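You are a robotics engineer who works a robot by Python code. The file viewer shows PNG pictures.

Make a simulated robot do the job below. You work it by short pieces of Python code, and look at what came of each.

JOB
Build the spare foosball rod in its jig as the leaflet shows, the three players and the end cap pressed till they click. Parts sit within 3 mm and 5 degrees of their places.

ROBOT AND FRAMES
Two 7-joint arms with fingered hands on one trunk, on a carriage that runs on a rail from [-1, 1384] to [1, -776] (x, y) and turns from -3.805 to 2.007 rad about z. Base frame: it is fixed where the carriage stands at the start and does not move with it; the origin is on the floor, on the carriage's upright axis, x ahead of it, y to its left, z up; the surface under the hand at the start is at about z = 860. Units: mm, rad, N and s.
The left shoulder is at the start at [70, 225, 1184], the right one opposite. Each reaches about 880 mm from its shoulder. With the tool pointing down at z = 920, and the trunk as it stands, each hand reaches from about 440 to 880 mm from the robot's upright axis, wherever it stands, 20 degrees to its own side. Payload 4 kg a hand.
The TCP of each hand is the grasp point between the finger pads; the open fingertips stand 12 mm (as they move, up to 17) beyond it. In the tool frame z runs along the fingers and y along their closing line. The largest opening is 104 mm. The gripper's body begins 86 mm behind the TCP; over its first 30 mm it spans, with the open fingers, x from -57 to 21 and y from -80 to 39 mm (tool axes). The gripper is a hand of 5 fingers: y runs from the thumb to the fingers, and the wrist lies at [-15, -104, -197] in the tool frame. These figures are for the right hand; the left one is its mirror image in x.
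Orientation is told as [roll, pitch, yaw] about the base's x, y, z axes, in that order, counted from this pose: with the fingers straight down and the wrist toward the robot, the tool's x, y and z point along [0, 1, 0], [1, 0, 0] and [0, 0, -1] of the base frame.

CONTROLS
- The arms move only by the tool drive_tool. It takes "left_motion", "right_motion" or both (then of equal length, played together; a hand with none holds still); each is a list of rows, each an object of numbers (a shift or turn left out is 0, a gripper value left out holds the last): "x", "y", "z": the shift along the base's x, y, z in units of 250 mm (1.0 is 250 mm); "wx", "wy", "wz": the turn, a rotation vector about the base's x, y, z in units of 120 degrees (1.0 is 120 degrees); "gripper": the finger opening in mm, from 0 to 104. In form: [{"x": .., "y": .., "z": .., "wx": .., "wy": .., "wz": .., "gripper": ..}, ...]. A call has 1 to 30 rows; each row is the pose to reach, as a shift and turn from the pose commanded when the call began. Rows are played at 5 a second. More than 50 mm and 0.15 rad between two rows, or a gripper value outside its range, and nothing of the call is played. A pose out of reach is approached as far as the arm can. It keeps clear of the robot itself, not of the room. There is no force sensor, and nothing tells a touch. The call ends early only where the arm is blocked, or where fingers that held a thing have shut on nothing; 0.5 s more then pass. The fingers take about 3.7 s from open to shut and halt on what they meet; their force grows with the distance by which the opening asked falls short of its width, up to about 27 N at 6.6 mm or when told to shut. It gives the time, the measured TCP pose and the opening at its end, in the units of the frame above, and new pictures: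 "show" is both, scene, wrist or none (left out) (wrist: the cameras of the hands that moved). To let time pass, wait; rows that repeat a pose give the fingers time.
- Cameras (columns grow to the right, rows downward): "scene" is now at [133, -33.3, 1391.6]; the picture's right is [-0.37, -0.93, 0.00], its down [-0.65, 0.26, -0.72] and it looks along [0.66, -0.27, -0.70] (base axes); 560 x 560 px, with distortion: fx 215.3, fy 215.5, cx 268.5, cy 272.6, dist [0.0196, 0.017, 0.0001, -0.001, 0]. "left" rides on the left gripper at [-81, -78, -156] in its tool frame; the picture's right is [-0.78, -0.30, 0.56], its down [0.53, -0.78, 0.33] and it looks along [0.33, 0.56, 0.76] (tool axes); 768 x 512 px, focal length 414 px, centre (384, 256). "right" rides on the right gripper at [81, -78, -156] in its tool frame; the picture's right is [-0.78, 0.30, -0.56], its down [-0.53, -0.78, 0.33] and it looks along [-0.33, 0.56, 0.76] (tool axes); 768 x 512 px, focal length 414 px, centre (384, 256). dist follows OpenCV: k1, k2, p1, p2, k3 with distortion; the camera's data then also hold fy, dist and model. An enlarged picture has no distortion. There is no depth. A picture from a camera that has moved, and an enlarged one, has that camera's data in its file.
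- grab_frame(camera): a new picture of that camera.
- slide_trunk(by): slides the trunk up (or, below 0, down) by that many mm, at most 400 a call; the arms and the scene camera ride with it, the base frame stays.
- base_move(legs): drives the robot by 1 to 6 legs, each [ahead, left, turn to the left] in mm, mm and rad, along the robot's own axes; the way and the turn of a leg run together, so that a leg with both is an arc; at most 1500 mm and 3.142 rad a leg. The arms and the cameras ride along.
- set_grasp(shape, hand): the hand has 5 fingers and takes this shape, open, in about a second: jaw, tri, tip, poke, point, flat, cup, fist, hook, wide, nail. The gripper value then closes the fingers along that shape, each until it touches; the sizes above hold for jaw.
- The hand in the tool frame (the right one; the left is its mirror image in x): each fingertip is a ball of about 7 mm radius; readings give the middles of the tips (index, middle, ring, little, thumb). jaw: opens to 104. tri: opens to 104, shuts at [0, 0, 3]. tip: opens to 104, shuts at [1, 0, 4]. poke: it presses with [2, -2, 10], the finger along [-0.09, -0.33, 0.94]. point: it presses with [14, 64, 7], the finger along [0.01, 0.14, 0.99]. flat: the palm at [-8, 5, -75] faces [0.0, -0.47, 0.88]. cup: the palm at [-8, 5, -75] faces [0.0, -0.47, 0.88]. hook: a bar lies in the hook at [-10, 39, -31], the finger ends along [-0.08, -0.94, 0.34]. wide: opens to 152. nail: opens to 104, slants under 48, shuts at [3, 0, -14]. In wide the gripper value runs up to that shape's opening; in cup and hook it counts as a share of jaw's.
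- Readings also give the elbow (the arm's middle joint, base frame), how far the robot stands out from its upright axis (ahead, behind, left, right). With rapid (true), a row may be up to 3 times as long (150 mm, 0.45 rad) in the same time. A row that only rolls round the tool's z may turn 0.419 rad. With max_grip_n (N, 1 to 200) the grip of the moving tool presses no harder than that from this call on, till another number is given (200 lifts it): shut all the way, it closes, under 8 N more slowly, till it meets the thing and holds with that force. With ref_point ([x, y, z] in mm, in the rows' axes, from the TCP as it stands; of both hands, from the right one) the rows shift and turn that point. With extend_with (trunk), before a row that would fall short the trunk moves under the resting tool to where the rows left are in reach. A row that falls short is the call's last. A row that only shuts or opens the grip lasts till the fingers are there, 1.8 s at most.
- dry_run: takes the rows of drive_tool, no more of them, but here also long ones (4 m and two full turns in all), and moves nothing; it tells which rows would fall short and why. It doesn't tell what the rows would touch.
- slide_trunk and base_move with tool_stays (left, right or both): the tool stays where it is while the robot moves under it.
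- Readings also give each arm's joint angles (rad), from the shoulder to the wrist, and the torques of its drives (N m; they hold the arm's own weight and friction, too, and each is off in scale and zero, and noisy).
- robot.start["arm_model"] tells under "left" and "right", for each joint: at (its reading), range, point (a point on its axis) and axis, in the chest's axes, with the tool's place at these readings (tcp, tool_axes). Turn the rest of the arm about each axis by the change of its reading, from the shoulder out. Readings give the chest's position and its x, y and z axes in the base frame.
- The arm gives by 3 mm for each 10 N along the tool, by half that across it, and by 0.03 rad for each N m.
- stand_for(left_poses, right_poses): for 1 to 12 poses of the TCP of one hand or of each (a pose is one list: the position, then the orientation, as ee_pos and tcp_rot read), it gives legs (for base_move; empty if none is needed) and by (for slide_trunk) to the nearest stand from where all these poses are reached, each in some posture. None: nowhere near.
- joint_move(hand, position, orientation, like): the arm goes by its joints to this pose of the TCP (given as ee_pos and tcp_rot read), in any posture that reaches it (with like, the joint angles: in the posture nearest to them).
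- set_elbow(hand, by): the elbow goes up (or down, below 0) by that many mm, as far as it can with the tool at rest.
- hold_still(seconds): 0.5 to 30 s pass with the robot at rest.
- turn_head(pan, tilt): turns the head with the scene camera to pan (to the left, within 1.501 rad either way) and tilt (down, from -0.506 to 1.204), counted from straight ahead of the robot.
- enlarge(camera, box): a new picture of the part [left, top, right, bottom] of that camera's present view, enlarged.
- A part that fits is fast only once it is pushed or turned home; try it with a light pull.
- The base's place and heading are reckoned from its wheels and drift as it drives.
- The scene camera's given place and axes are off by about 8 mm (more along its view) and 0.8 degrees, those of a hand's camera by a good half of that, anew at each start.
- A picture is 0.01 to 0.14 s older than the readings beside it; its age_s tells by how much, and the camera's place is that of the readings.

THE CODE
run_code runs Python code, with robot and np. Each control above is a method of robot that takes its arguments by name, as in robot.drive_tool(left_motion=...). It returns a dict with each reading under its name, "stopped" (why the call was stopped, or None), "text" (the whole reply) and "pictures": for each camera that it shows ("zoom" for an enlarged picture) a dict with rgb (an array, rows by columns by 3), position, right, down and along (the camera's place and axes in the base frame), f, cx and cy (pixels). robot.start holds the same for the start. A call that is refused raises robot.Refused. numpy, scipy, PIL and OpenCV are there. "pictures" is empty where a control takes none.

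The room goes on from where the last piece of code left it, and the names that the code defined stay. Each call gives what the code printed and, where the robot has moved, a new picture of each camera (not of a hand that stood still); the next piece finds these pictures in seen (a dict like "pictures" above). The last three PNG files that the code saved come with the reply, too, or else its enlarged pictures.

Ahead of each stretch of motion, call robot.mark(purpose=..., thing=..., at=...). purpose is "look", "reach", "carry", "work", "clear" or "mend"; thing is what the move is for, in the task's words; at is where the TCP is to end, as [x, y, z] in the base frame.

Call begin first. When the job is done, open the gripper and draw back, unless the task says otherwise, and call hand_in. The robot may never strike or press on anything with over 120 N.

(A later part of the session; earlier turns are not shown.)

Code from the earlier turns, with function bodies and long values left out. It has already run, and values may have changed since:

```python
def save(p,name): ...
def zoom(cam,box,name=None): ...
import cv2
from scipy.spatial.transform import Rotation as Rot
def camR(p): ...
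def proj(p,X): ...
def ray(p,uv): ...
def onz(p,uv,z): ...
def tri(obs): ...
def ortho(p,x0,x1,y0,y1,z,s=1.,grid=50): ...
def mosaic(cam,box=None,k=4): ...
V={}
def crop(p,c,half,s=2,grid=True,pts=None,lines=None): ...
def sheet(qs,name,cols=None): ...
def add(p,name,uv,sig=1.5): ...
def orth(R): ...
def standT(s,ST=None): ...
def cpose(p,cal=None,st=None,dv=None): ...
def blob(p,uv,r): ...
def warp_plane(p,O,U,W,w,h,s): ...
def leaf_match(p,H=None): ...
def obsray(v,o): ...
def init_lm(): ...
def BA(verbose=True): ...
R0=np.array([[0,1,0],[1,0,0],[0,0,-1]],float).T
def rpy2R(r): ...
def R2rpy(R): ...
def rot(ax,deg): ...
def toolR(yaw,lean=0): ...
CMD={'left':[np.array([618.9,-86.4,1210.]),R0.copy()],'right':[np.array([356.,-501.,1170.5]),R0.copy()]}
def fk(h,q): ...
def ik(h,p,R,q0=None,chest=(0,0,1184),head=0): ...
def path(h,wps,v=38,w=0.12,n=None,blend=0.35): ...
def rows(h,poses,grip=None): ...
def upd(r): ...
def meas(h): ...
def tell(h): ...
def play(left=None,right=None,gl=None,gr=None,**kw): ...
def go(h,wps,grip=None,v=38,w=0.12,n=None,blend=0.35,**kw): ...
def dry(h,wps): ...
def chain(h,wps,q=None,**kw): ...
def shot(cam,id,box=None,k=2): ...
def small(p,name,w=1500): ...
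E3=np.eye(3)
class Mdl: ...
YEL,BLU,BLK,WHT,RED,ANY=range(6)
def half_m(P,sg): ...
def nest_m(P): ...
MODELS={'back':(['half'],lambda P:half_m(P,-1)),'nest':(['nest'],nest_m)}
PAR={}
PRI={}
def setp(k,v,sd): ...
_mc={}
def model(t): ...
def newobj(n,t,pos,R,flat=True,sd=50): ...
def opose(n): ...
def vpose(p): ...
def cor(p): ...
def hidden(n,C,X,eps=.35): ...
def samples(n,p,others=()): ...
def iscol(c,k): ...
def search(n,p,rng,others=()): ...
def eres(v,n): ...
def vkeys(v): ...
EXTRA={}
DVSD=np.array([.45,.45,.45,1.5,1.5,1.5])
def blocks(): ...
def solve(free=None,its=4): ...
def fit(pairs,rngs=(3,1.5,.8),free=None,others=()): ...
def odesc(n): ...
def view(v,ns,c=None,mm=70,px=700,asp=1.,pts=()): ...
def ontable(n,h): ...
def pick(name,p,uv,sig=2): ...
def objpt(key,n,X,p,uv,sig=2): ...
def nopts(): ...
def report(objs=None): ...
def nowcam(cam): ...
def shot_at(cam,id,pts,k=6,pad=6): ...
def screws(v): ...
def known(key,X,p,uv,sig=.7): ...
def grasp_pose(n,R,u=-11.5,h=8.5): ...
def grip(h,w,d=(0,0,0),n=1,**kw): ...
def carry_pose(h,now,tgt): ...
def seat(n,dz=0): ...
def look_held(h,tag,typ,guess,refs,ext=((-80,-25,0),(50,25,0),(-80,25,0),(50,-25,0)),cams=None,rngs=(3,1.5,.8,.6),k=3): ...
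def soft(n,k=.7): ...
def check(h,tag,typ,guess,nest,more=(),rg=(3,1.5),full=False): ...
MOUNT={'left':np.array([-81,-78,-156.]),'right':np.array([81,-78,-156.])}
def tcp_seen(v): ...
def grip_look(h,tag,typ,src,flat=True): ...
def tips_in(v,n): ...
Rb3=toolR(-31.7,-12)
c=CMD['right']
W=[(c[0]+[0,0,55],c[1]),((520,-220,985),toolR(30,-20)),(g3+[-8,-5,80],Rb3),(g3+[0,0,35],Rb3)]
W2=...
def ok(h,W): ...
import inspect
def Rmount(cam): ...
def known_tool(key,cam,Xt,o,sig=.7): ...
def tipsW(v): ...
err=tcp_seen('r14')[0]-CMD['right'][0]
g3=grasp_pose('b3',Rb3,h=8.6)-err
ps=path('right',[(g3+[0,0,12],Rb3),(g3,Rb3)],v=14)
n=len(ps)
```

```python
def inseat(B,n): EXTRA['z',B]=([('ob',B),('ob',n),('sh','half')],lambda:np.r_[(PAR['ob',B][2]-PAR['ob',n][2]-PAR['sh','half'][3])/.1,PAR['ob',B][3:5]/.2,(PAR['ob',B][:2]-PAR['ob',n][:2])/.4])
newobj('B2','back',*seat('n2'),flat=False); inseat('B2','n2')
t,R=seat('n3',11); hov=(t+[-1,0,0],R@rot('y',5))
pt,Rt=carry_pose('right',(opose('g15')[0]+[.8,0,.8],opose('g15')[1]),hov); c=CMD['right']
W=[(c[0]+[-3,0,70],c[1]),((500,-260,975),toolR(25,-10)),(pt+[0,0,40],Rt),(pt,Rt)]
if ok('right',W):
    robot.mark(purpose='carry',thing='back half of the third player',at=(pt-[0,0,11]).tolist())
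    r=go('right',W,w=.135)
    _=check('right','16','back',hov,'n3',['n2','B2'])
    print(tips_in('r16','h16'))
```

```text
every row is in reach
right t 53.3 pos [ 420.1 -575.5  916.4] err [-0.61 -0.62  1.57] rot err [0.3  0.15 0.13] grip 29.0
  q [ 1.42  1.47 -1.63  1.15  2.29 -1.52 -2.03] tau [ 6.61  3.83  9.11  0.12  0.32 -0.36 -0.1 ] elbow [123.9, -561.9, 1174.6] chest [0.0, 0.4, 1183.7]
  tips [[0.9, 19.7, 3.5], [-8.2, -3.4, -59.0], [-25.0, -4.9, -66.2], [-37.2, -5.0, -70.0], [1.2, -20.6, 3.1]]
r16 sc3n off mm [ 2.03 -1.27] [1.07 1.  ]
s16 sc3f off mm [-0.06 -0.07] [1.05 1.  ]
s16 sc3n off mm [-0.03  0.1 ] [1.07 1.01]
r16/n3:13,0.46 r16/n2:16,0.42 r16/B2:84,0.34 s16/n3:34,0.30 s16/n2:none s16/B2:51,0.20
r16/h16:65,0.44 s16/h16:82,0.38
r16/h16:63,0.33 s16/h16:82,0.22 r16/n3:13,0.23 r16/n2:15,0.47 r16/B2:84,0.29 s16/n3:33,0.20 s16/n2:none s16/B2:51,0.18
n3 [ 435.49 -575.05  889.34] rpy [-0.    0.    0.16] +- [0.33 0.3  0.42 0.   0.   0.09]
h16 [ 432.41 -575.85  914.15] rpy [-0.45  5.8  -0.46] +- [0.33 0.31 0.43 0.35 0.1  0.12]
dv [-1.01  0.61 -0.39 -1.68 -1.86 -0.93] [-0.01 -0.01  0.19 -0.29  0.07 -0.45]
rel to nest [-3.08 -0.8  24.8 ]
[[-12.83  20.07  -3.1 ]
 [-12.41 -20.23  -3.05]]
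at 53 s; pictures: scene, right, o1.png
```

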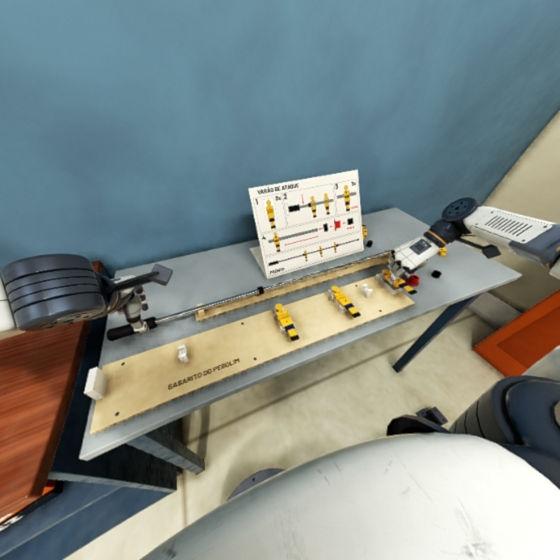

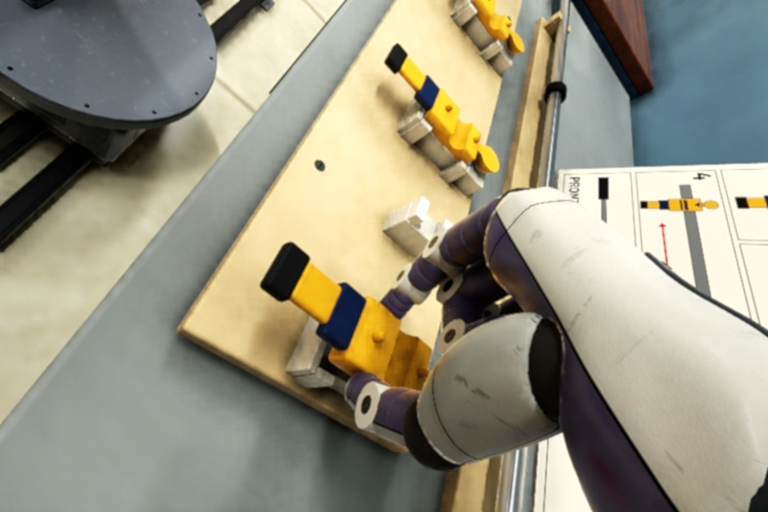

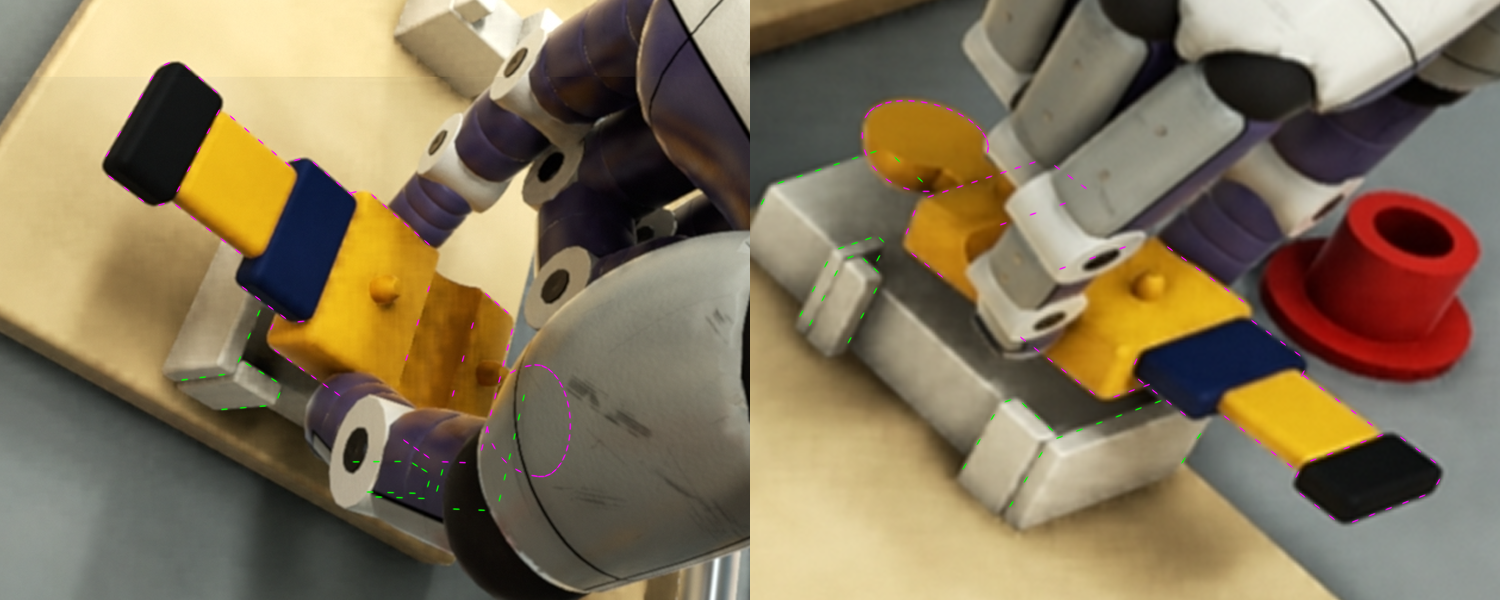

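```python
now=soft('h16'); t,R=seat('n3')
r=play(right=[carry_pose('right',now,(t+[dx,0,dz],R@rot('y',a))) for dx,dz,a in((-.8,9.5,5),(-.3,7,5),(-.2,4.4,5),(1,3.4,5),(1.7,3,5),(1.2,1.5,2.5),(.4,-.1,0))])
_=check('right','17','back',seat('n3'),'n3',['n2','B2'])
```

```text
right t 55.1 pos [ 423.4 -574.3  901.9] err [-0.77 -0.09  0.7 ] rot err [-0.15  0.27 -0.07] grip 29.0
  q [ 1.38  1.51 -1.64  1.2   2.34 -1.42 -2.12] tau [ 6.16  4.23  8.01 -0.05  0.29 -0.5  -0.09] elbow [109.2, -562.6, 1176.4] chest [-0.2, 0.7, 1183.8]
  tips [[0.9, 19.7, 3.5], [-8.2, -3.4, -59.0], [-25.0, -4.9, -66.2], [-37.2, -5.0, -70.0], [1.2, -20.6, 3.1]]
r17 sc3n off mm [-1.15 -1.98] [1.07 1.  ]
s17 sc3f off mm [-0.11 -0.09] [1.04 1.02]
s17 sc3n off mm [-0.    0.11] [1.08 1.01]
r17/n3:11,0.20 r17/n2:15,0.33 r17/B2:83,0.32 s17/n3:30,0.27 s17/n2:none s17/B2:51,0.22
r17/h17:62,0.49 s17/h17:78,0.22
r17/h17:57,0.38 s17/h17:78,0.19 r17/n3:12,0.18 r17/n2:16,0.27 r17/B2:83,0.31 s17/n3:30,0.24 s17/n2:none s17/B2:51,0.19
n3 [ 435.11 -574.98  889.46] rpy [-0.    0.    0.16] +- [0.31 0.28 0.41 0.   0.   0.08]
h17 [ 434.99 -574.41  902.15] rpy [-0.78 -0.08 -0.06] +- [0.31 0.3  0.42 0.39 0.1  0.1 ]
dv [ 0.66  0.9   0.38 -1.89  0.83 -0.51] [-0.08  0.07  0.03  0.    0.18 -0.06]
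rel to nest [-0.12  0.56 12.69]
at 55 s; pictures: scene, right, o1.png
```

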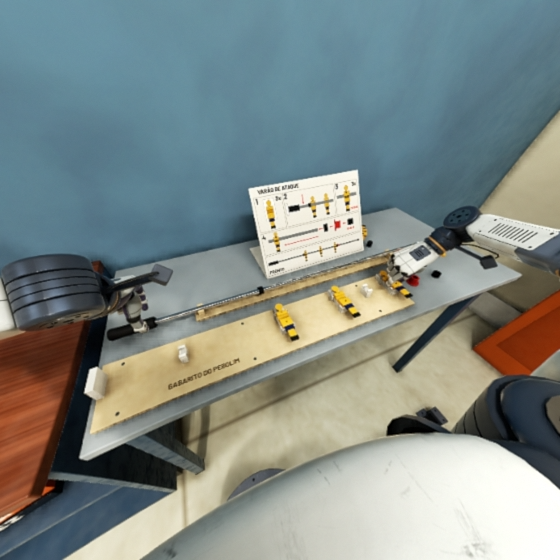

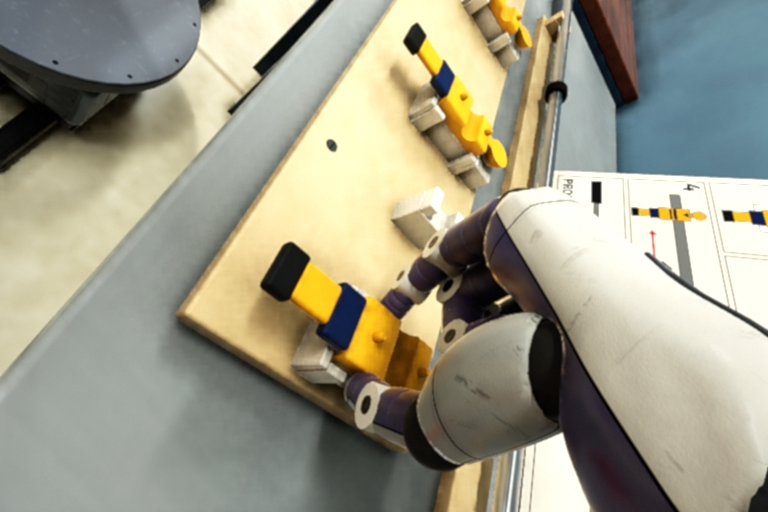

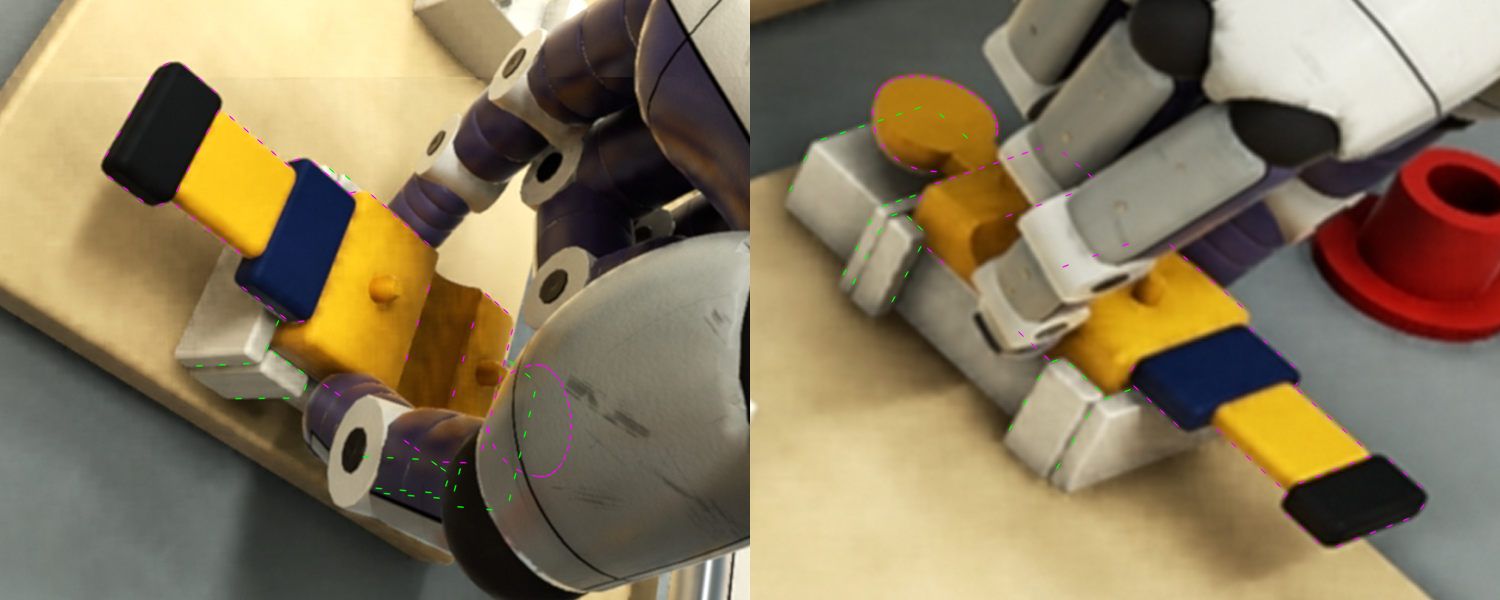

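```python
def rod_m(P):
    Lh,Rh,Rr,a,b,Rg,L=P; m=Mdl()
    m.cyl((0,0),Rh,0,Lh,3,8,24,BLK); m.cyl((0,0),Rg,a,b,1,3,20,BLK); m.cyl((0,0),Rr,Lh,L,.7,90,0,ANY); m.rim([0,0,L],Rr,1,.7,14,ANY); return m
MODELS['rod']=(['rod'],rod_m)
X,e=tri([(cor(V['s0']),(1140,761)),(cor(V['l0']),(1229,1680))]); print('ring',X,e)
print('tip',onz(cor(V['s0']),(2178,456),X[2]),'handle',onz(cor(V['s0']),(503,952),X[2]),onz(cor(V['s0']),(238,1028),X[2]))
yh=onz(cor(V['s0']),(238,1028),X[2])[1]
setp(('sh','rod'),[yh-onz(cor(V['s0']),(503,952),X[2])[1],15,6.5,yh-X[1]-8,yh-X[1]+8,13,yh-onz(cor(V['s0']),(2178,456),X[2])[1]],[10,3,1,10,10,3,20]); print(PAR['sh','rod'])
newobj('rod0','rod',[X[0],yh,X[2]],rot('x',90),flat=False); PRI['ob','rod0'][1][4]=.01
def rp(n,s): t,R=opose(n); return t+R[:,2]*s
def rodsheet(n,l,name='o1.png',mm=45): 
    return sheet([view(v,[n],rp(n,s),mm,500,.8) for v,s in l],name,3)
L=PAR['sh','rod']
_=rodsheet('rod0',[('s7',10),('s7',L[0]),('l7',L[0]),('s0',L[3]),('l0',L[3]),('s0',L[6]),('r0',L[3]+30),('r0',900),('r16',L[3])])
```

```text
ring [ 553.93 -170.33  894.78] [0.13, 0.13]
tip [ 551.68 -901.1   894.78] handle [552.66 135.22 894.78] [554.09 241.46 894.78]
[ 106.24   15.      6.5   403.79  419.79   13.   1142.57]
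at 55 s; pictures: o1.png
```

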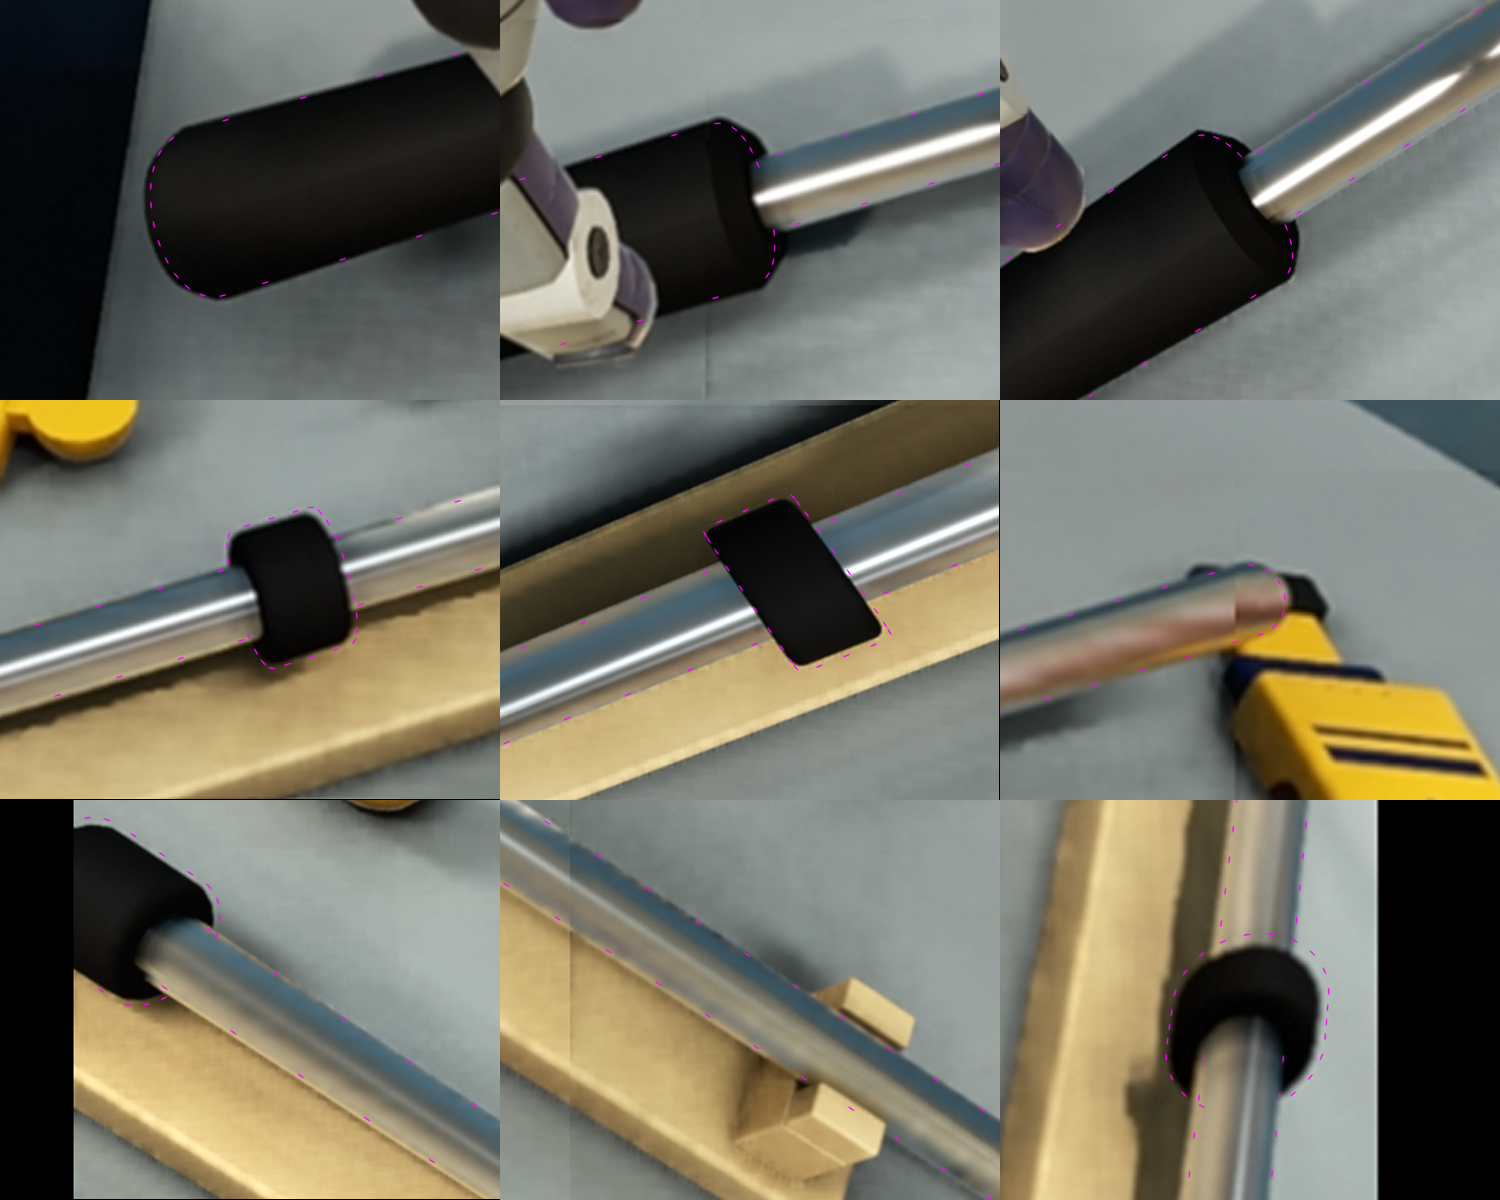

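```python
def rod_m(P):
    Lh,Rh,Rr,a,b,Rg,L=P; m=Mdl()
    m.cyl((0,0),Rh,0,Lh,4,8,24,BLK); m.cyl((0,0),Rg,a,b,2.5,3,20,BLK); m.cyl((0,0),Rr,Lh,L,.7,90,0,ANY); m.rim([0,0,L],Rr,1,1.2,14,ANY); return m
MODELS['rod']=(['rod'],rod_m); _mc.clear()
def stop_m(P):
    m=Mdl(); m.box([-P[0],0,0],[P[0],P[1],P[2]],.8,(8,4,6),WHT,nobottom=True); m.line([-P[0],0,0],[P[0],0,0],-E3[1],6,ANY); return m
def fork_m(P):
    m=Mdl(); m.box([-P[0],-P[1],0],[P[0],P[1],P[2]],.6,(4,3,4),WHT,nobottom=True)
    for s in(-1,1): m.box([s*P[3],-P[1],P[2]],[s*P[0],P[1],P[4]],.6,(2,3,2),WHT,nobottom=True)
    return m
MODELS['stop']=(['stop'],stop_m); MODELS['fork']=(['fork'],fork_m)
s0=cor(V['s0']); zb=PAR['z','board'][0]
a=onz(s0,(233,1266),zb); b=onz(s0,(218,1388),zb); print(a,b)
for z in(915,920,925): print(z,onz(s0,(173,1214),z),onz(s0,(148,1346),z),onz(s0,(106,1362),z))
print(tri([(s0,(666,1104)),(cor(V['l7']),proj(V['l7'],V['l7']['position']+100*np.array([(568-384)/413.8,(384-256)/413.8,1])@camR(V['l7'])))]))
setp(('sh','stop'),[20,14,50],5); newobj('stop','stop',[435.2,(a[1]+b[1])/2,zb],E3)
setp(('sh','fork'),[15,7.5,24,7.5,35],3); newobj('k1','fork',[435.2,67,zb],E3); newobj('k2','fork',[435.2,-480,zb],E3)
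for n in('stop','k1','k2'): EXTRA['z',n]=([('ob',n),('z','board')],lambda n=n:np.r_[(PAR['ob',n][2:3]-PAR['z','board'])/.05,PAR['ob',n][5]/.2])
fit([(v,'rod0') for v in('s0','s7','l0','l7','r0')],(2,1,.6),[('ob','rod0'),('sh','rod')])
fit([('s0','stop'),('s7','stop'),('l7','stop'),('s7','k1'),('l7','k1'),('s0','k2'),('r0','k2'),('l4','k2')],(4,3,2,1,.6),[('ob',n) for n in('stop','k1','k2')]+[('sh','stop'),('sh','fork')])
solve(); report(['rod0','stop','k1','k2','n1','n2','n3']); L=PAR['sh','rod']; print([rp('rod0',s) for s in(0,L[4],L[6])])
_=sheet([view(v,[n],mm=45,px=500,asp=.8) for v,n in(('s7','stop'),('l7','stop'),('l7','k1'),('r0','k2'))]+[view('s7',['rod0'],rp('rod0',10),45,500,.8),view('l0',['rod0'],rp('rod0',410),45,500,.8)],'o1.png',3)
```

```text
[457.8  243.57 871.63] [410.88 243.52 871.63]
915 [459.84 244.13 915.  ] [411.37 245.33 915.  ] [410.87 257.82 915.  ]
920 [456.4  241.33 920.  ] [408.43 242.52 920.  ] [407.94 254.88 920.  ]
925 [452.97 238.53 925.  ] [405.5  239.71 925.  ] [405.01 251.94 925.  ]
(array([447.66,  74.37, 898.43]), [0.38, 0.38])
s0/rod0:232,0.18 s7/rod0:131,0.20 l0/rod0:77,0.29 l7/rod0:62,0.70 r0/rod0:115,0.28
s0/stop:21,0.09 s7/stop:24,0.07 l7/stop:16,0.13 s7/k1:4,0.15 l7/k1:10,0.64 s0/k2:26,0.19 r0/k2:27,0.22 l4/k2:27,0.31
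('cal', 'scene') [ -4.25   0.85 -10.37  13.54  -1.28  -0.53] +- [0.45 0.52 0.48 0.78 0.76 0.63]
('cal', 'left') [ 1.19 -0.53  3.74 -2.04  7.83  4.62] +- [0.28 0.29 0.38 0.83 0.85 0.84]
('cal', 'right') [-3.53 -5.17  5.53 -2.11 10.77  2.16] +- [0.33 0.26 0.38 0.83 0.79 0.78]
('st', 0) [0. 0. 0.] +- [0. 0. 0.]
('z', 'board') [871.63] +- [0.42]
('z', 'table') [859.7] +- [0.43]
('sh', 'half') [-29.95  19.93  15.97  12.45 -44.58  12.6    6.03 -63.49   8.8    4.12 -74.7   10.66   6.14  33.94  11.06   7.15   1.76] +- 
('sh', 'nest') [-34.9  -30.98  19.82  16.76  20.99 -20.24  14.11  20.96  23.64   9.62  45.78  14.89   4.38  17.82] +- 
('sh', 'rod') [ 109.32   15.13    7.01  404.59  420.55   12.39 1143.94] +- 
('sh', 'stop') [22.01 13.83 44.54] +- 
('sh', 'fork') [14.79  7.86 22.91  8.08 32.05] +- 
rod0 [554.47 242.54 893.79] rpy [89.93 -0.   -0.05] +- [0.3  0.47 0.47 0.03 0.01 0.04]
stop [438.42 244.09 871.64] rpy [ 0.    0.   -0.03] +- [0.34 0.3  0.42 0.   0.   0.15]
k1 [435.33  67.66 871.63] rpy [ 0.    0.   -0.02] +- [0.24 0.3  0.42 0.   0.   0.2 ]
k2 [ 435.12 -480.08  871.63] rpy [ 0.   -0.    0.11] +- [0.27 0.24 0.42 0.   0.   0.17]
n1 [ 435.23 -195.03  889.45] rpy [0.   0.   0.11] +- [0.19 0.17 0.41 0.   0.   0.08]
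n2 [ 435.13 -385.    889.45] rpy [-0.    0.    0.13] +- [0.23 0.2  0.41 0.   0.   0.06]
n3 [ 435.1  -574.99  889.47] rpy [-0.    0.    0.15] +- [0.3  0.28 0.41 0.   0.   0.08]
[array([554.47, 242.54, 893.79]), array([ 554.13, -178.01,  894.28]), array([ 553.56, -901.4 ,  895.12])]
at 55 s; pictures: o1.png
```

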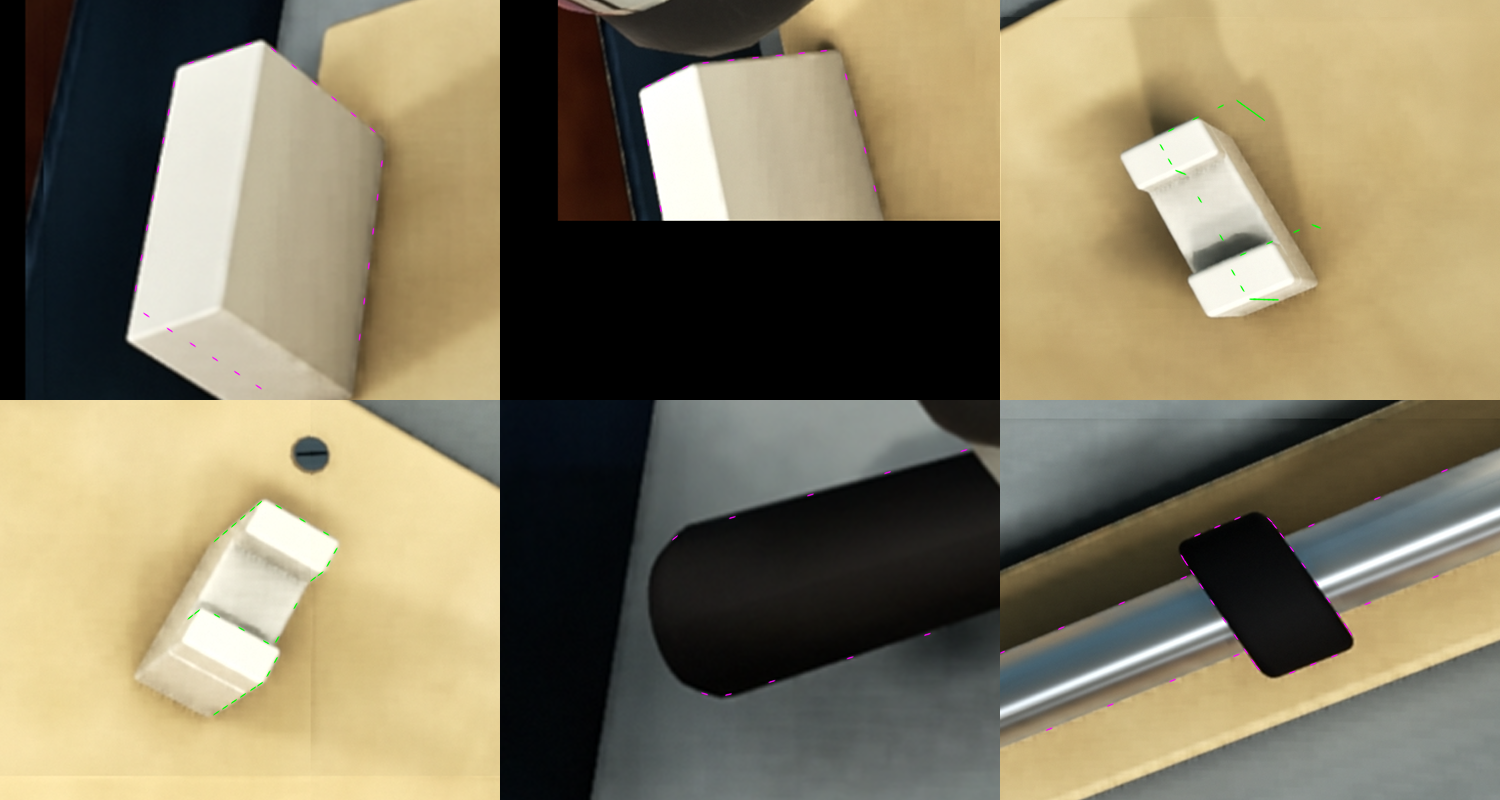

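```python
PAR['ob','k1'][1]=74; PAR['ob','stop'][0]=435.3; PAR['sh','stop'][0]=25
fit([('s0','stop'),('s7','stop'),('l7','stop'),('s7','k1'),('l7','k1')],(2,1,.6),[('ob',n) for n in('stop','k1')]+[('sh','stop')]); solve(); odesc('k1'); odesc('stop')
newobj('B3','back',*seat('n3'),flat=False); inseat('B3','n3')
gL=np.array([554.2,-60,895.5]); gR=np.array([553.9,-519,896.])
c=CMD['right']
robot.mark(purpose='clear',thing='back half of the third player',at=(c[0]+[10,5,60]).tolist())
grip('right',46); go('right',[(c[0]+[0,0,25],c[1]),(c[0]+[10,5,60],c[1])])
robot.mark(purpose='reach',thing='rod',at=gR.tolist())
upd(robot.set_grasp(shape='tri',hand='right')); upd(robot.set_grasp(shape='tri',hand='left'))
def go2(WL,WR,gl=None,gr=None,v=38,w=.135,blend=.35,**kw):
    n=max(len(path('left',WL,v,w)),len(path('right',WR,v,w)))
    return play(left=path('left',WL,v,w,n,blend),right=path('right',WR,v,w,n,blend),gl=gl,gr=gr,**kw)
WL=[(gL+[-5,10,65],R0),(gL+[0,0,35],R0)]; WR=[(gR+[-10,-5,65],toolR(5)),(gR+[0,0,35],R0)]
if ok('left',WL+[(gL,R0),(gL+[-119,0,7],R0)]) and ok('right',WR+[(gR,R0),(gR+[-119,0,7],R0)]):
    go2(WL,WR,36,36)
```

```text
s0/stop:26,0.11 s7/stop:29,0.08 l7/stop:15,0.07 s7/k1:24,0.50 l7/k1:26,0.54
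k1 [435.26  75.03 871.65] rpy [-0.    0.   -0.04] +- [0.23 0.22 0.42 0.   0.   0.16]
stop [435.41 244.11 871.65] rpy [ 0.   -0.   -0.05] +- [0.32 0.3  0.42 0.   0.   0.14]
right t 56.5 pos [ 423.2 -573.4  901.5] err [-0.97  0.81  0.3 ] rot err [-0.26  0.33  0.04] grip 46.6
  q [ 1.37  1.51 -1.64  1.2   2.34 -1.42 -2.12] tau [ 6.41  4.26  8.65 -0.27  0.4  -0.42 -0.13] elbow [109.2, -562.6, 1176.4] chest [-0.1, 0.5, 1183.7]
  tips [[-0.1, 29.9, 3.9], [-7.9, -3.6, -48.3], [-25.0, -7.1, -58.1], [-35.8, -8.1, -62.8], [0.2, -30.9, 2.7]]
right t 57.4 pos [ 435.6 -570.6  961.2] err [ 1.43 -1.39  0.  ] rot err [-0.26  0.33  0.04] grip 46.7
  q [ 1.46  1.51 -1.53  1.22  2.26 -1.54 -1.99] tau [ 6.38  2.39  9.3  -0.36  0.46 -0.21 -0.09] elbow [110.4, -563.6, 1181.6] chest [0.1, 0.5, 1183.7]
  tips [[-0.1, 29.9, 3.9], [-7.9, -3.6, -48.3], [-25.5, -7.3, -55.2], [-36.4, -8.0, -60.7], [0.2, -30.9, 2.7]]
every row is in reach
every row is in reach
left t 63.4 pos [554.  -60.9 930.4] err [-0.2 -0.9 -0.1] rot err [ 0.11 -0.06  0.  ] grip 34.2
  q [ 1.5   0.19 -1.66  1.68  0.84 -1.45  1.57] tau [17.56 -0.09  8.38  1.33 -0.51 -0.13  0.05] elbow [405.5, 269.7, 1159.4] chest [-0.1, 0.5, 1183.9]
  tips [[-8.4, 25.5, 4.3], [9.4, 24.7, 4.9], [25.4, -7.0, -54.4], [36.4, -7.7, -62.0], [-0.9, -25.4, 2.6]]
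right t 63.4 pos [ 554.6 -517.7  929.8] err [ 0.7  1.3 -1.2] rot err [0.06 0.17 0.11] grip 36.2
  q [ 1.37  1.44 -1.51  1.58  1.42 -0.79  0.2 ] tau [ 8.23  4.58 10.94  0.63 -0.27  0.55 -0.1 ] elbow [131.4, -557.9, 1171.7] chest [-0.1, 0.5, 1183.9]
  tips [[9.1, 24.8, 3.2], [-8.3, 25.1, 4.2], [-25.5, -7.3, -55.2], [-37.2, -8.5, -61.7], [0.1, -25.6, 2.3]]
at 63 s; pictures: scene, right, left
```

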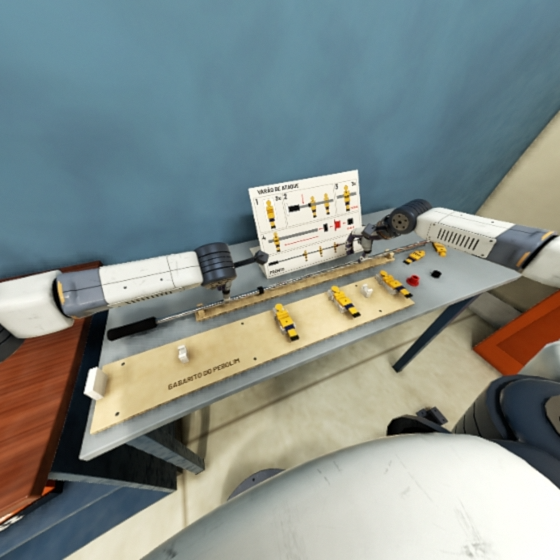

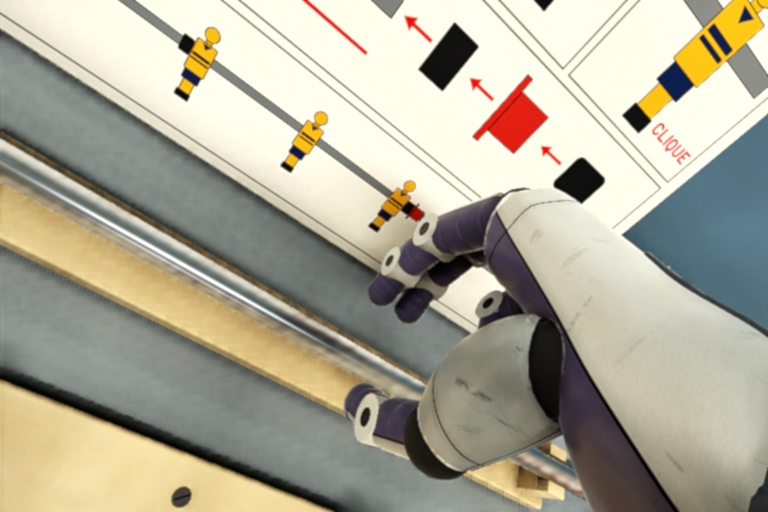

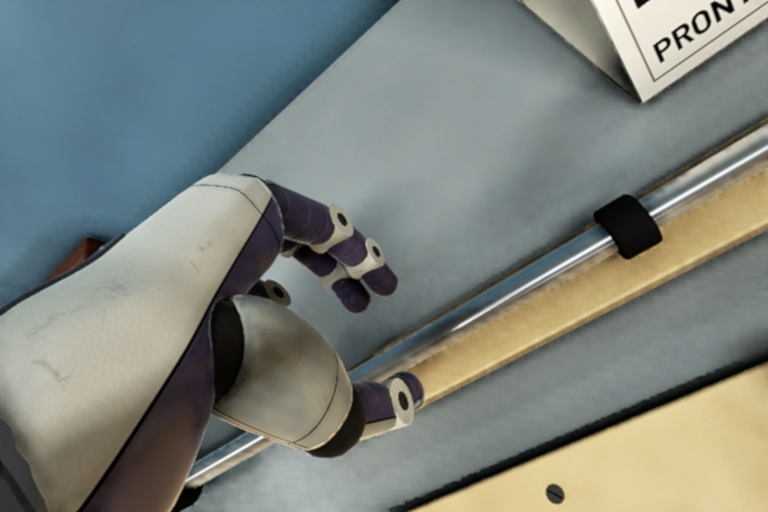

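```python
def handmask(p):
    """rough outline of the hand in its own camera, in which no edges are looked for"""
    poly={'left':[(0,300),(195,170),(270,170),(360,205),(405,280),(430,385),(420,430),(340,465),(215,430),(185,512),(0,512)],'right':[(768,315),(555,180),(500,185),(410,215),(362,290),(338,400),(350,450),(440,485),(560,445),(580,512),(768,512)]}[p['cam']]
    P=(np.array(poly)-[384,256])/413.8*p['f']+[p['cx'],p['cy']]; m=np.zeros(p['rgb'].shape[:2],np.uint8); cv2.fillPoly(m,[P.astype(np.int32)],1); p['mask']=m
handmask(shot('left','l18',[384,150,768,512],k=2)); handmask(shot('right','r18',[0,0,768,512],k=2)); shot('scene','s18',[75,215,460,440],k=6)
for v in('l18','r18','s18'): setp(('dv',v),np.zeros(6),DVSD); screws(v)
fit([('l18','rod0'),('r18','rod0'),('s18','rod0')]+[('s18',n) for n in('B1','B2','B3','n1','n2','n3','k1','k2','stop')],(2,1,.6),others=['B1','B2','B3'])
for n in('rod0','B1','B2','B3','k1','k2','stop'): odesc(n)
L=PAR['sh','rod']; print(L,[rp('rod0',s) for s in(0,L[4],L[6])])
for v in('l18','r18'): print(v,tcp_seen(v)[0]-V[v]['cmd'][0],PAR['dv',v])
_=sheet([view('s18',[b,n],px=500) for b,n in(('B1','n1'),('B2','n2'),('B3','n3'))],'o1.png')
```

```text
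s18 sc1f off mm [ 0.09 -0.05] [1.09 1.05]
s18 sc1n off mm [ 0.15 -0.07] [1.06 1.03]
s18 sc2f off mm [0.08 0.03] [1.05 1.03]
s18 sc2n off mm [ 0.01 -0.01] [1.03 1.05]
s18 sc3f off mm [-0.06 -0.06] [1.05 1.  ]
s18 sc3n off mm [-0.1  -0.01] [1.07 1.02]
l18/rod0:47,0.25 r18/rod0:35,0.68 s18/rod0:226,0.24 s18/B1:96,0.25 s18/B2:95,0.22 s18/B3:91,0.14 s18/n1:28,0.28 s18/n2:27,0.20 s18/n3:28,0.19 s18/k1:24,0.10 s18/k2:25,0.22 s18/stop:28,0.14
rod0 [554.47 242.59 893.78] rpy [89.94 -0.   -0.03] +- [0.29 0.41 0.46 0.03 0.01 0.03]
B1 [ 435.35 -194.77  901.94] rpy [ 0.17 -0.1  -0.53] +- [0.18 0.17 0.41 0.12 0.05 0.06]
B2 [ 435.21 -385.19  901.95] rpy [ 0.03 -0.12  0.21] +- [0.22 0.2  0.41 0.14 0.06 0.08]
B3 [ 435.35 -574.91  901.88] rpy [-0.03 -0.12 -0.03] +- [0.3  0.32 0.42 0.18 0.14 0.18]
k1 [435.31  75.08 871.58] rpy [-0.    0.   -0.05] +- [0.22 0.21 0.42 0.   0.   0.15]
k2 [ 435.2  -480.17  871.58] rpy [ 0.  -0.   0.1] +- [0.25 0.23 0.42 0.   0.   0.16]
stop [435.48 244.19 871.59] rpy [ 0.   -0.   -0.06] +- [0.3  0.29 0.42 0.   0.   0.13]
[ 109.38   15.12    6.99  404.64  420.63   12.4  1145.1 ] [array([554.47, 242.59, 893.78]), array([ 554.25, -178.03,  894.19]), array([ 553.89, -902.51,  894.9 ])]
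l18 [ 0.38 -0.36 -1.59] [ 0.33  0.37 -0.31 -0.57  0.92  0.83]
r18 [-0.03  0.38 -2.17] [ 0.09  0.15 -0.47 -1.03 -0.25  1.44]
at 63 s; pictures: o1.png
```

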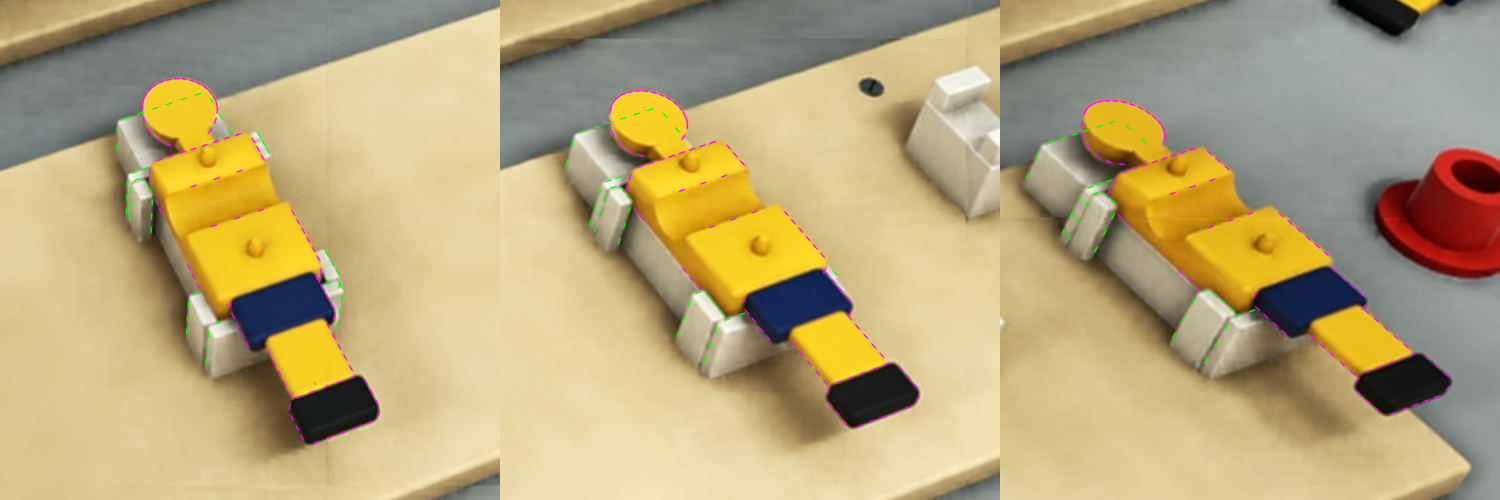

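```python
gL=np.array([554.0,-60,897.1]); gR=np.array([554.1,-519,897.6])
pl=path('left',[(gL,R0)],n=4); pr=path('right',[(gR,R0)],n=4)
r=play(left=pl+[pl[-1]],right=pr+[pr[-1]],gl=[36,34,31,27,0],gr=[36,34,31,27,0],max_grip_n=24)
for c in('left','right'):
    p=shot(c,c[0]+'19',[256,245,510,414],k=3); setp(('dv',p['id']),np.zeros(6),DVSD)
_=sheet([view(v,['rod0'],V[v]['cmd'][0],50,750,.66,pts=tipsW(v)) for v in('l19','r19')],'o1.png')
```

```text
left t 66.9 pos [554.3 -60.5 894.9] err [ 0.3 -0.5 -2.2] rot err [ 0.11 -0.06  0.  ] grip 8.1
  q [ 1.46  0.19 -1.71  1.67  0.79 -1.41  1.6 ] tau [20.06  1.15  9.77  1.19 -0.79 -0.32 -0.03] elbow [404.3, 271.2, 1144.3] chest [0.1, -1.4, 1183.3]
  tips [[-7.6, 10.9, 4.4], [9.1, 11.2, 3.5], [24.8, -6.8, -65.5], [37.1, -5.7, -70.1], [-0.8, -11.1, 2.6]]
right t 66.9 pos [ 553.  -519.2  898.6] err [-1.1 -0.2  1. ] rot err [0.06 0.17 0.23] grip 8.4
  q [ 1.4   1.43 -1.64  1.56  1.42 -0.7   0.21] tau [ 8.32  4.83 10.79 -0.63 -0.33  0.49 -0.18] elbow [138.3, -560.3, 1171.8] chest [0.1, -1.4, 1183.3]
  tips [[7.0, 12.3, 4.2], [-9.5, 12.5, 3.5], [-25.2, -5.0, -65.1], [-37.2, -6.3, -70.2], [0.8, -10.0, 1.7]]
at 67 s; pictures: scene, right, left, o1.png
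```

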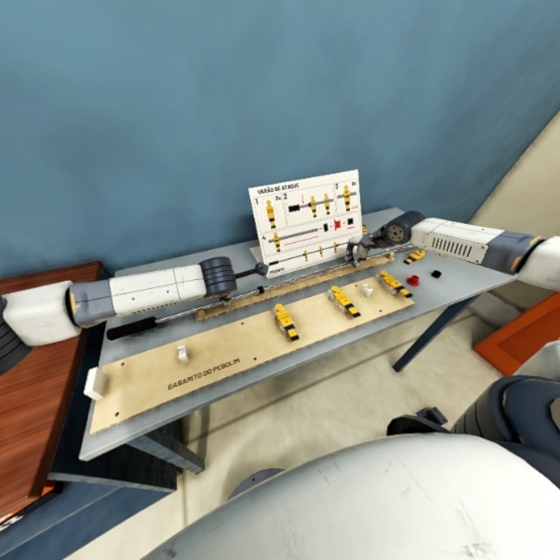

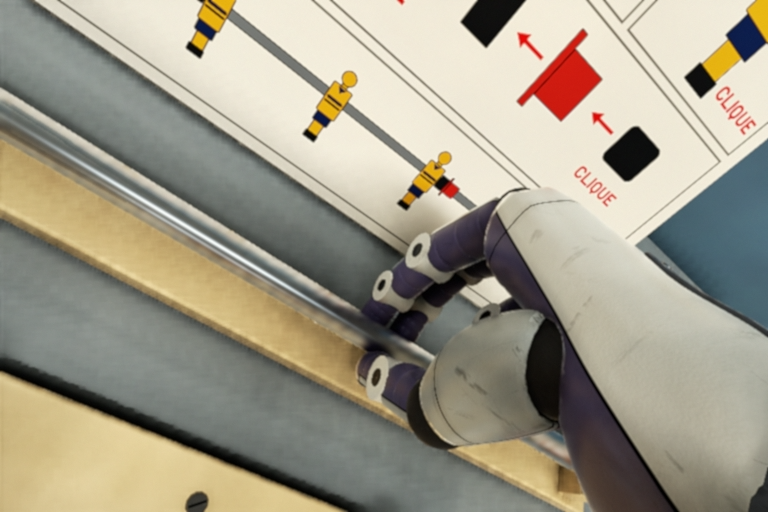

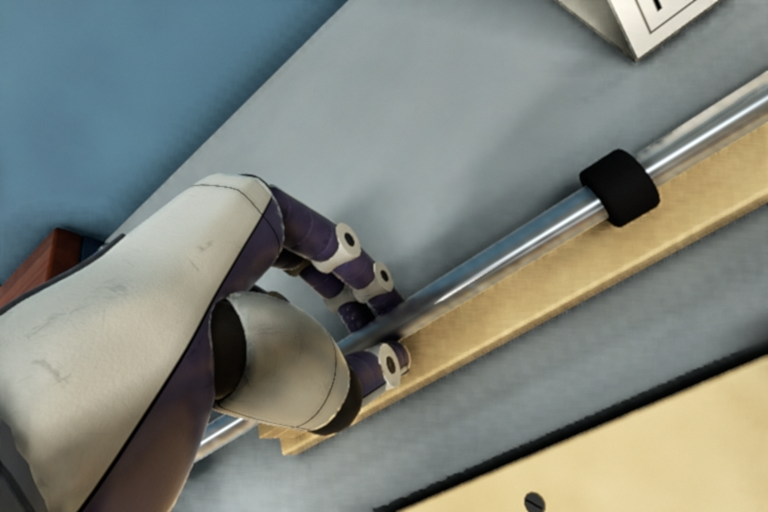

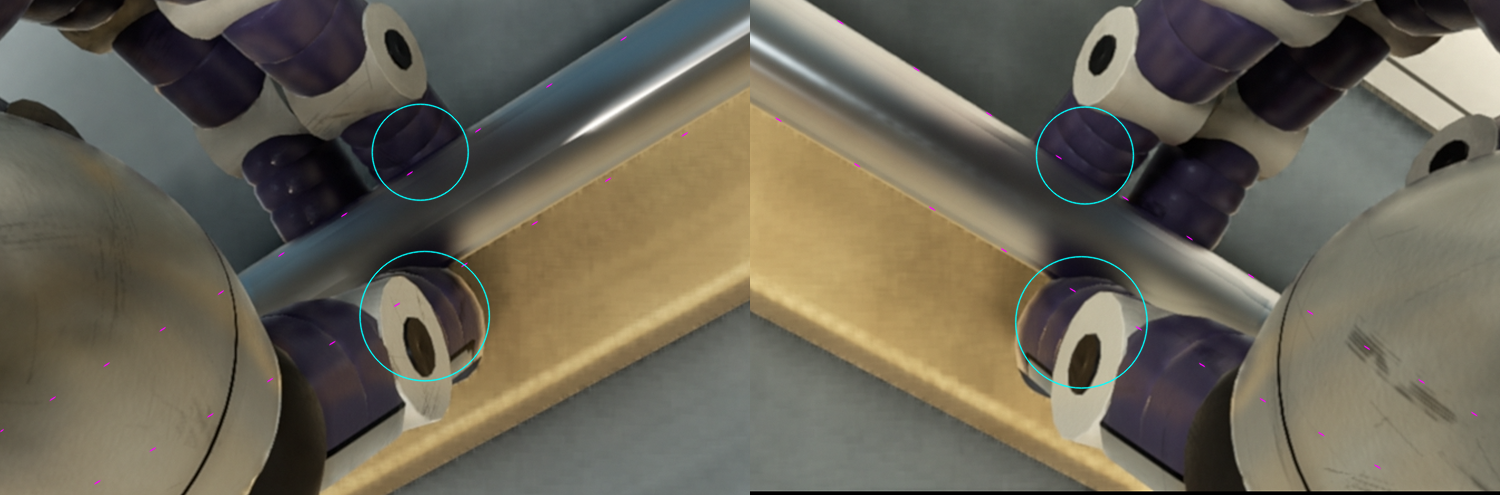

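```python
D=[np.array(d,float) for d in((0,-.3,48),(-119,-1,48),(-119,-1,26))]
robot.mark(purpose='carry',thing='rod',at=(gR+[-119,0,7.5]).tolist())
r=go2([(gL+d,R0) for d in D],[(gR+d,R0) for d in D],v=17,blend=.5)
def rod_look(tag,guess,rg=(4,2,1)):
    vs=['l'+tag,'r'+tag,'s'+tag]; n='rod'+tag
    handmask(shot('left',vs[0],[384,4,768,508],k=2)); handmask(shot('right',vs[1],[0,4,384,508],k=2)); shot('scene',vs[2],[75,235,475,425],k=6)
    for v in vs: setp(('dv',v),np.zeros(6),DVSD); screws(v)
    newobj(n,'rod',guess,rot('x',90),flat=False); PRI['ob',n][1][4]=.01
    oth=['B1','B2','B3',n]; ref=[(vs[0],'B1'),(vs[0],'n1'),(vs[1],'B2'),(vs[1],'n2'),(vs[1],'k2')]+[(vs[2],m) for m in('B1','B2','B3','n1','n2','n3','k1','stop')]
    fit(ref,(2,1),[('dv',v) for v in vs],others=oth); fit([(v,n) for v in vs],rg,'obj',others=oth); fit(ref+[(v,n) for v in vs],(1,.6),others=oth)
    L=PAR['sh','rod']; y0=opose(n)[0][1]
    for m in('k1','B1','B2','k2','B3'):
        t=opose(m)[0]; print(m,'rod dx %.2f dz %.2f'%(rp(n,y0-t[1])[0]-t[0],rp(n,y0-t[1])[2]-opose('B2')[0][2]))
    print('gap to stop %.2f, ring to player %.2f'%(opose('stop')[0][1]-y0,rp(n,L[4])[1]-opose('B1')[0][1]-16),'tip',rp(n,L[6]))
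    return sheet([view(vs[0],['B1',n],px=500),view(vs[1],['B2',n],px=500),view(vs[1],['k2',n],px=500,mm=40),view(vs[2],['stop',n],px=500),view(vs[2],['k1',n],px=500,mm=40),view(vs[2],['B3',n],px=500)],'o1.png',3)
_=rod_look('20',[435.4,241.6,919])
```

```text
left t 70.1 pos [435.3 -61.8 924. ] err [ 0.3 -0.8  0.9] rot err [ 0.06 -0.06  0.  ] grip 8.1
  q [ 1.49  0.17 -1.7   2.04  0.82 -1.68  1.87] tau [16.46  1.35  8.41  1.32 -0.61 -0.74 -0.07] elbow [407.6, 264.6, 1157.7] chest [0.1, -1.5, 1183.5]
  tips [[-7.6, 10.9, 4.4], [9.1, 11.2, 3.5], [24.1, -3.7, -65.3], [36.7, -4.8, -70.5], [-0.8, -11.1, 2.6]]
right t 70.1 pos [ 434.1 -518.7  923.8] err [-1.   1.3  0.2] rot err [0.17 0.17 0.23] grip 8.3
  q [ 1.45  1.79 -1.67  1.93  1.39 -0.73  0.21] tau [ 4.03  3.51 11.34 -1.39 -0.61  0.81 -0.2 ] elbow [15.1, -563.1, 1188.5] chest [0.1, -1.5, 1183.5]
  tips [[7.0, 12.3, 4.2], [-9.5, 12.5, 3.5], [-26.0, -4.4, -65.8], [-37.2, -6.3, -70.2], [0.8, -10.0, 1.7]]
l20 sc2n off mm [ 0.15 -1.4 ] [1.   1.01]
r20 sc3f off mm [-0.21  0.91] [1.1  1.06]
r20 sc3n off mm [-0.24  1.02] [1.   1.02]
s20 sc1n off mm [0.12 0.06] [1.07 1.04]
s20 sc2n off mm [0.02 0.07] [1.03 1.03]
s20 sc3n off mm [-0.09 -0.06] [1.07 1.02]
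l20/B1:44,0.57 l20/n1:9,0.59 r20/B2:44,0.46 r20/n2:12,0.89 r20/k2:12,0.22 s20/B1:67,0.19 s20/B2:76,0.20 s20/B3:67,0.17 s20/n1:15,0.33 s20/n2:12,0.16 s20/n3:12,0.48 s20/k1:12,0.23 s20/stop:19,0.08
l20/rod20:42,0.49 r20/rod20:23,0.50 s20/rod20:181,0.68
l20/B1:39,0.34 l20/n1:7,0.37 r20/B2:44,0.44 r20/n2:12,0.84 r20/k2:12,0.24 s20/B1:65,0.22 s20/B2:77,0.17 s20/B3:67,0.16 s20/n1:14,0.32 s20/n2:12,0.13 s20/n3:12,0.45 s20/k1:12,0.23 s20/stop:19,0.07 l20/rod20:40,0.40 r20/rod20:21,0.32 s20/rod20:183,0.58
k1 rod dx 0.49 dz 22.60
B1 rod dx 0.10 dz 20.74
B2 rod dx 0.02 dz 19.44
k2 rod dx -0.15 dz 18.78
B3 rod dx -0.37 dz 18.13
gap to stop 2.61, ring to player -0.23 tip [ 434.3  -902.8   917.88]
at 70 s; pictures: scene, right, left, o1.png
```

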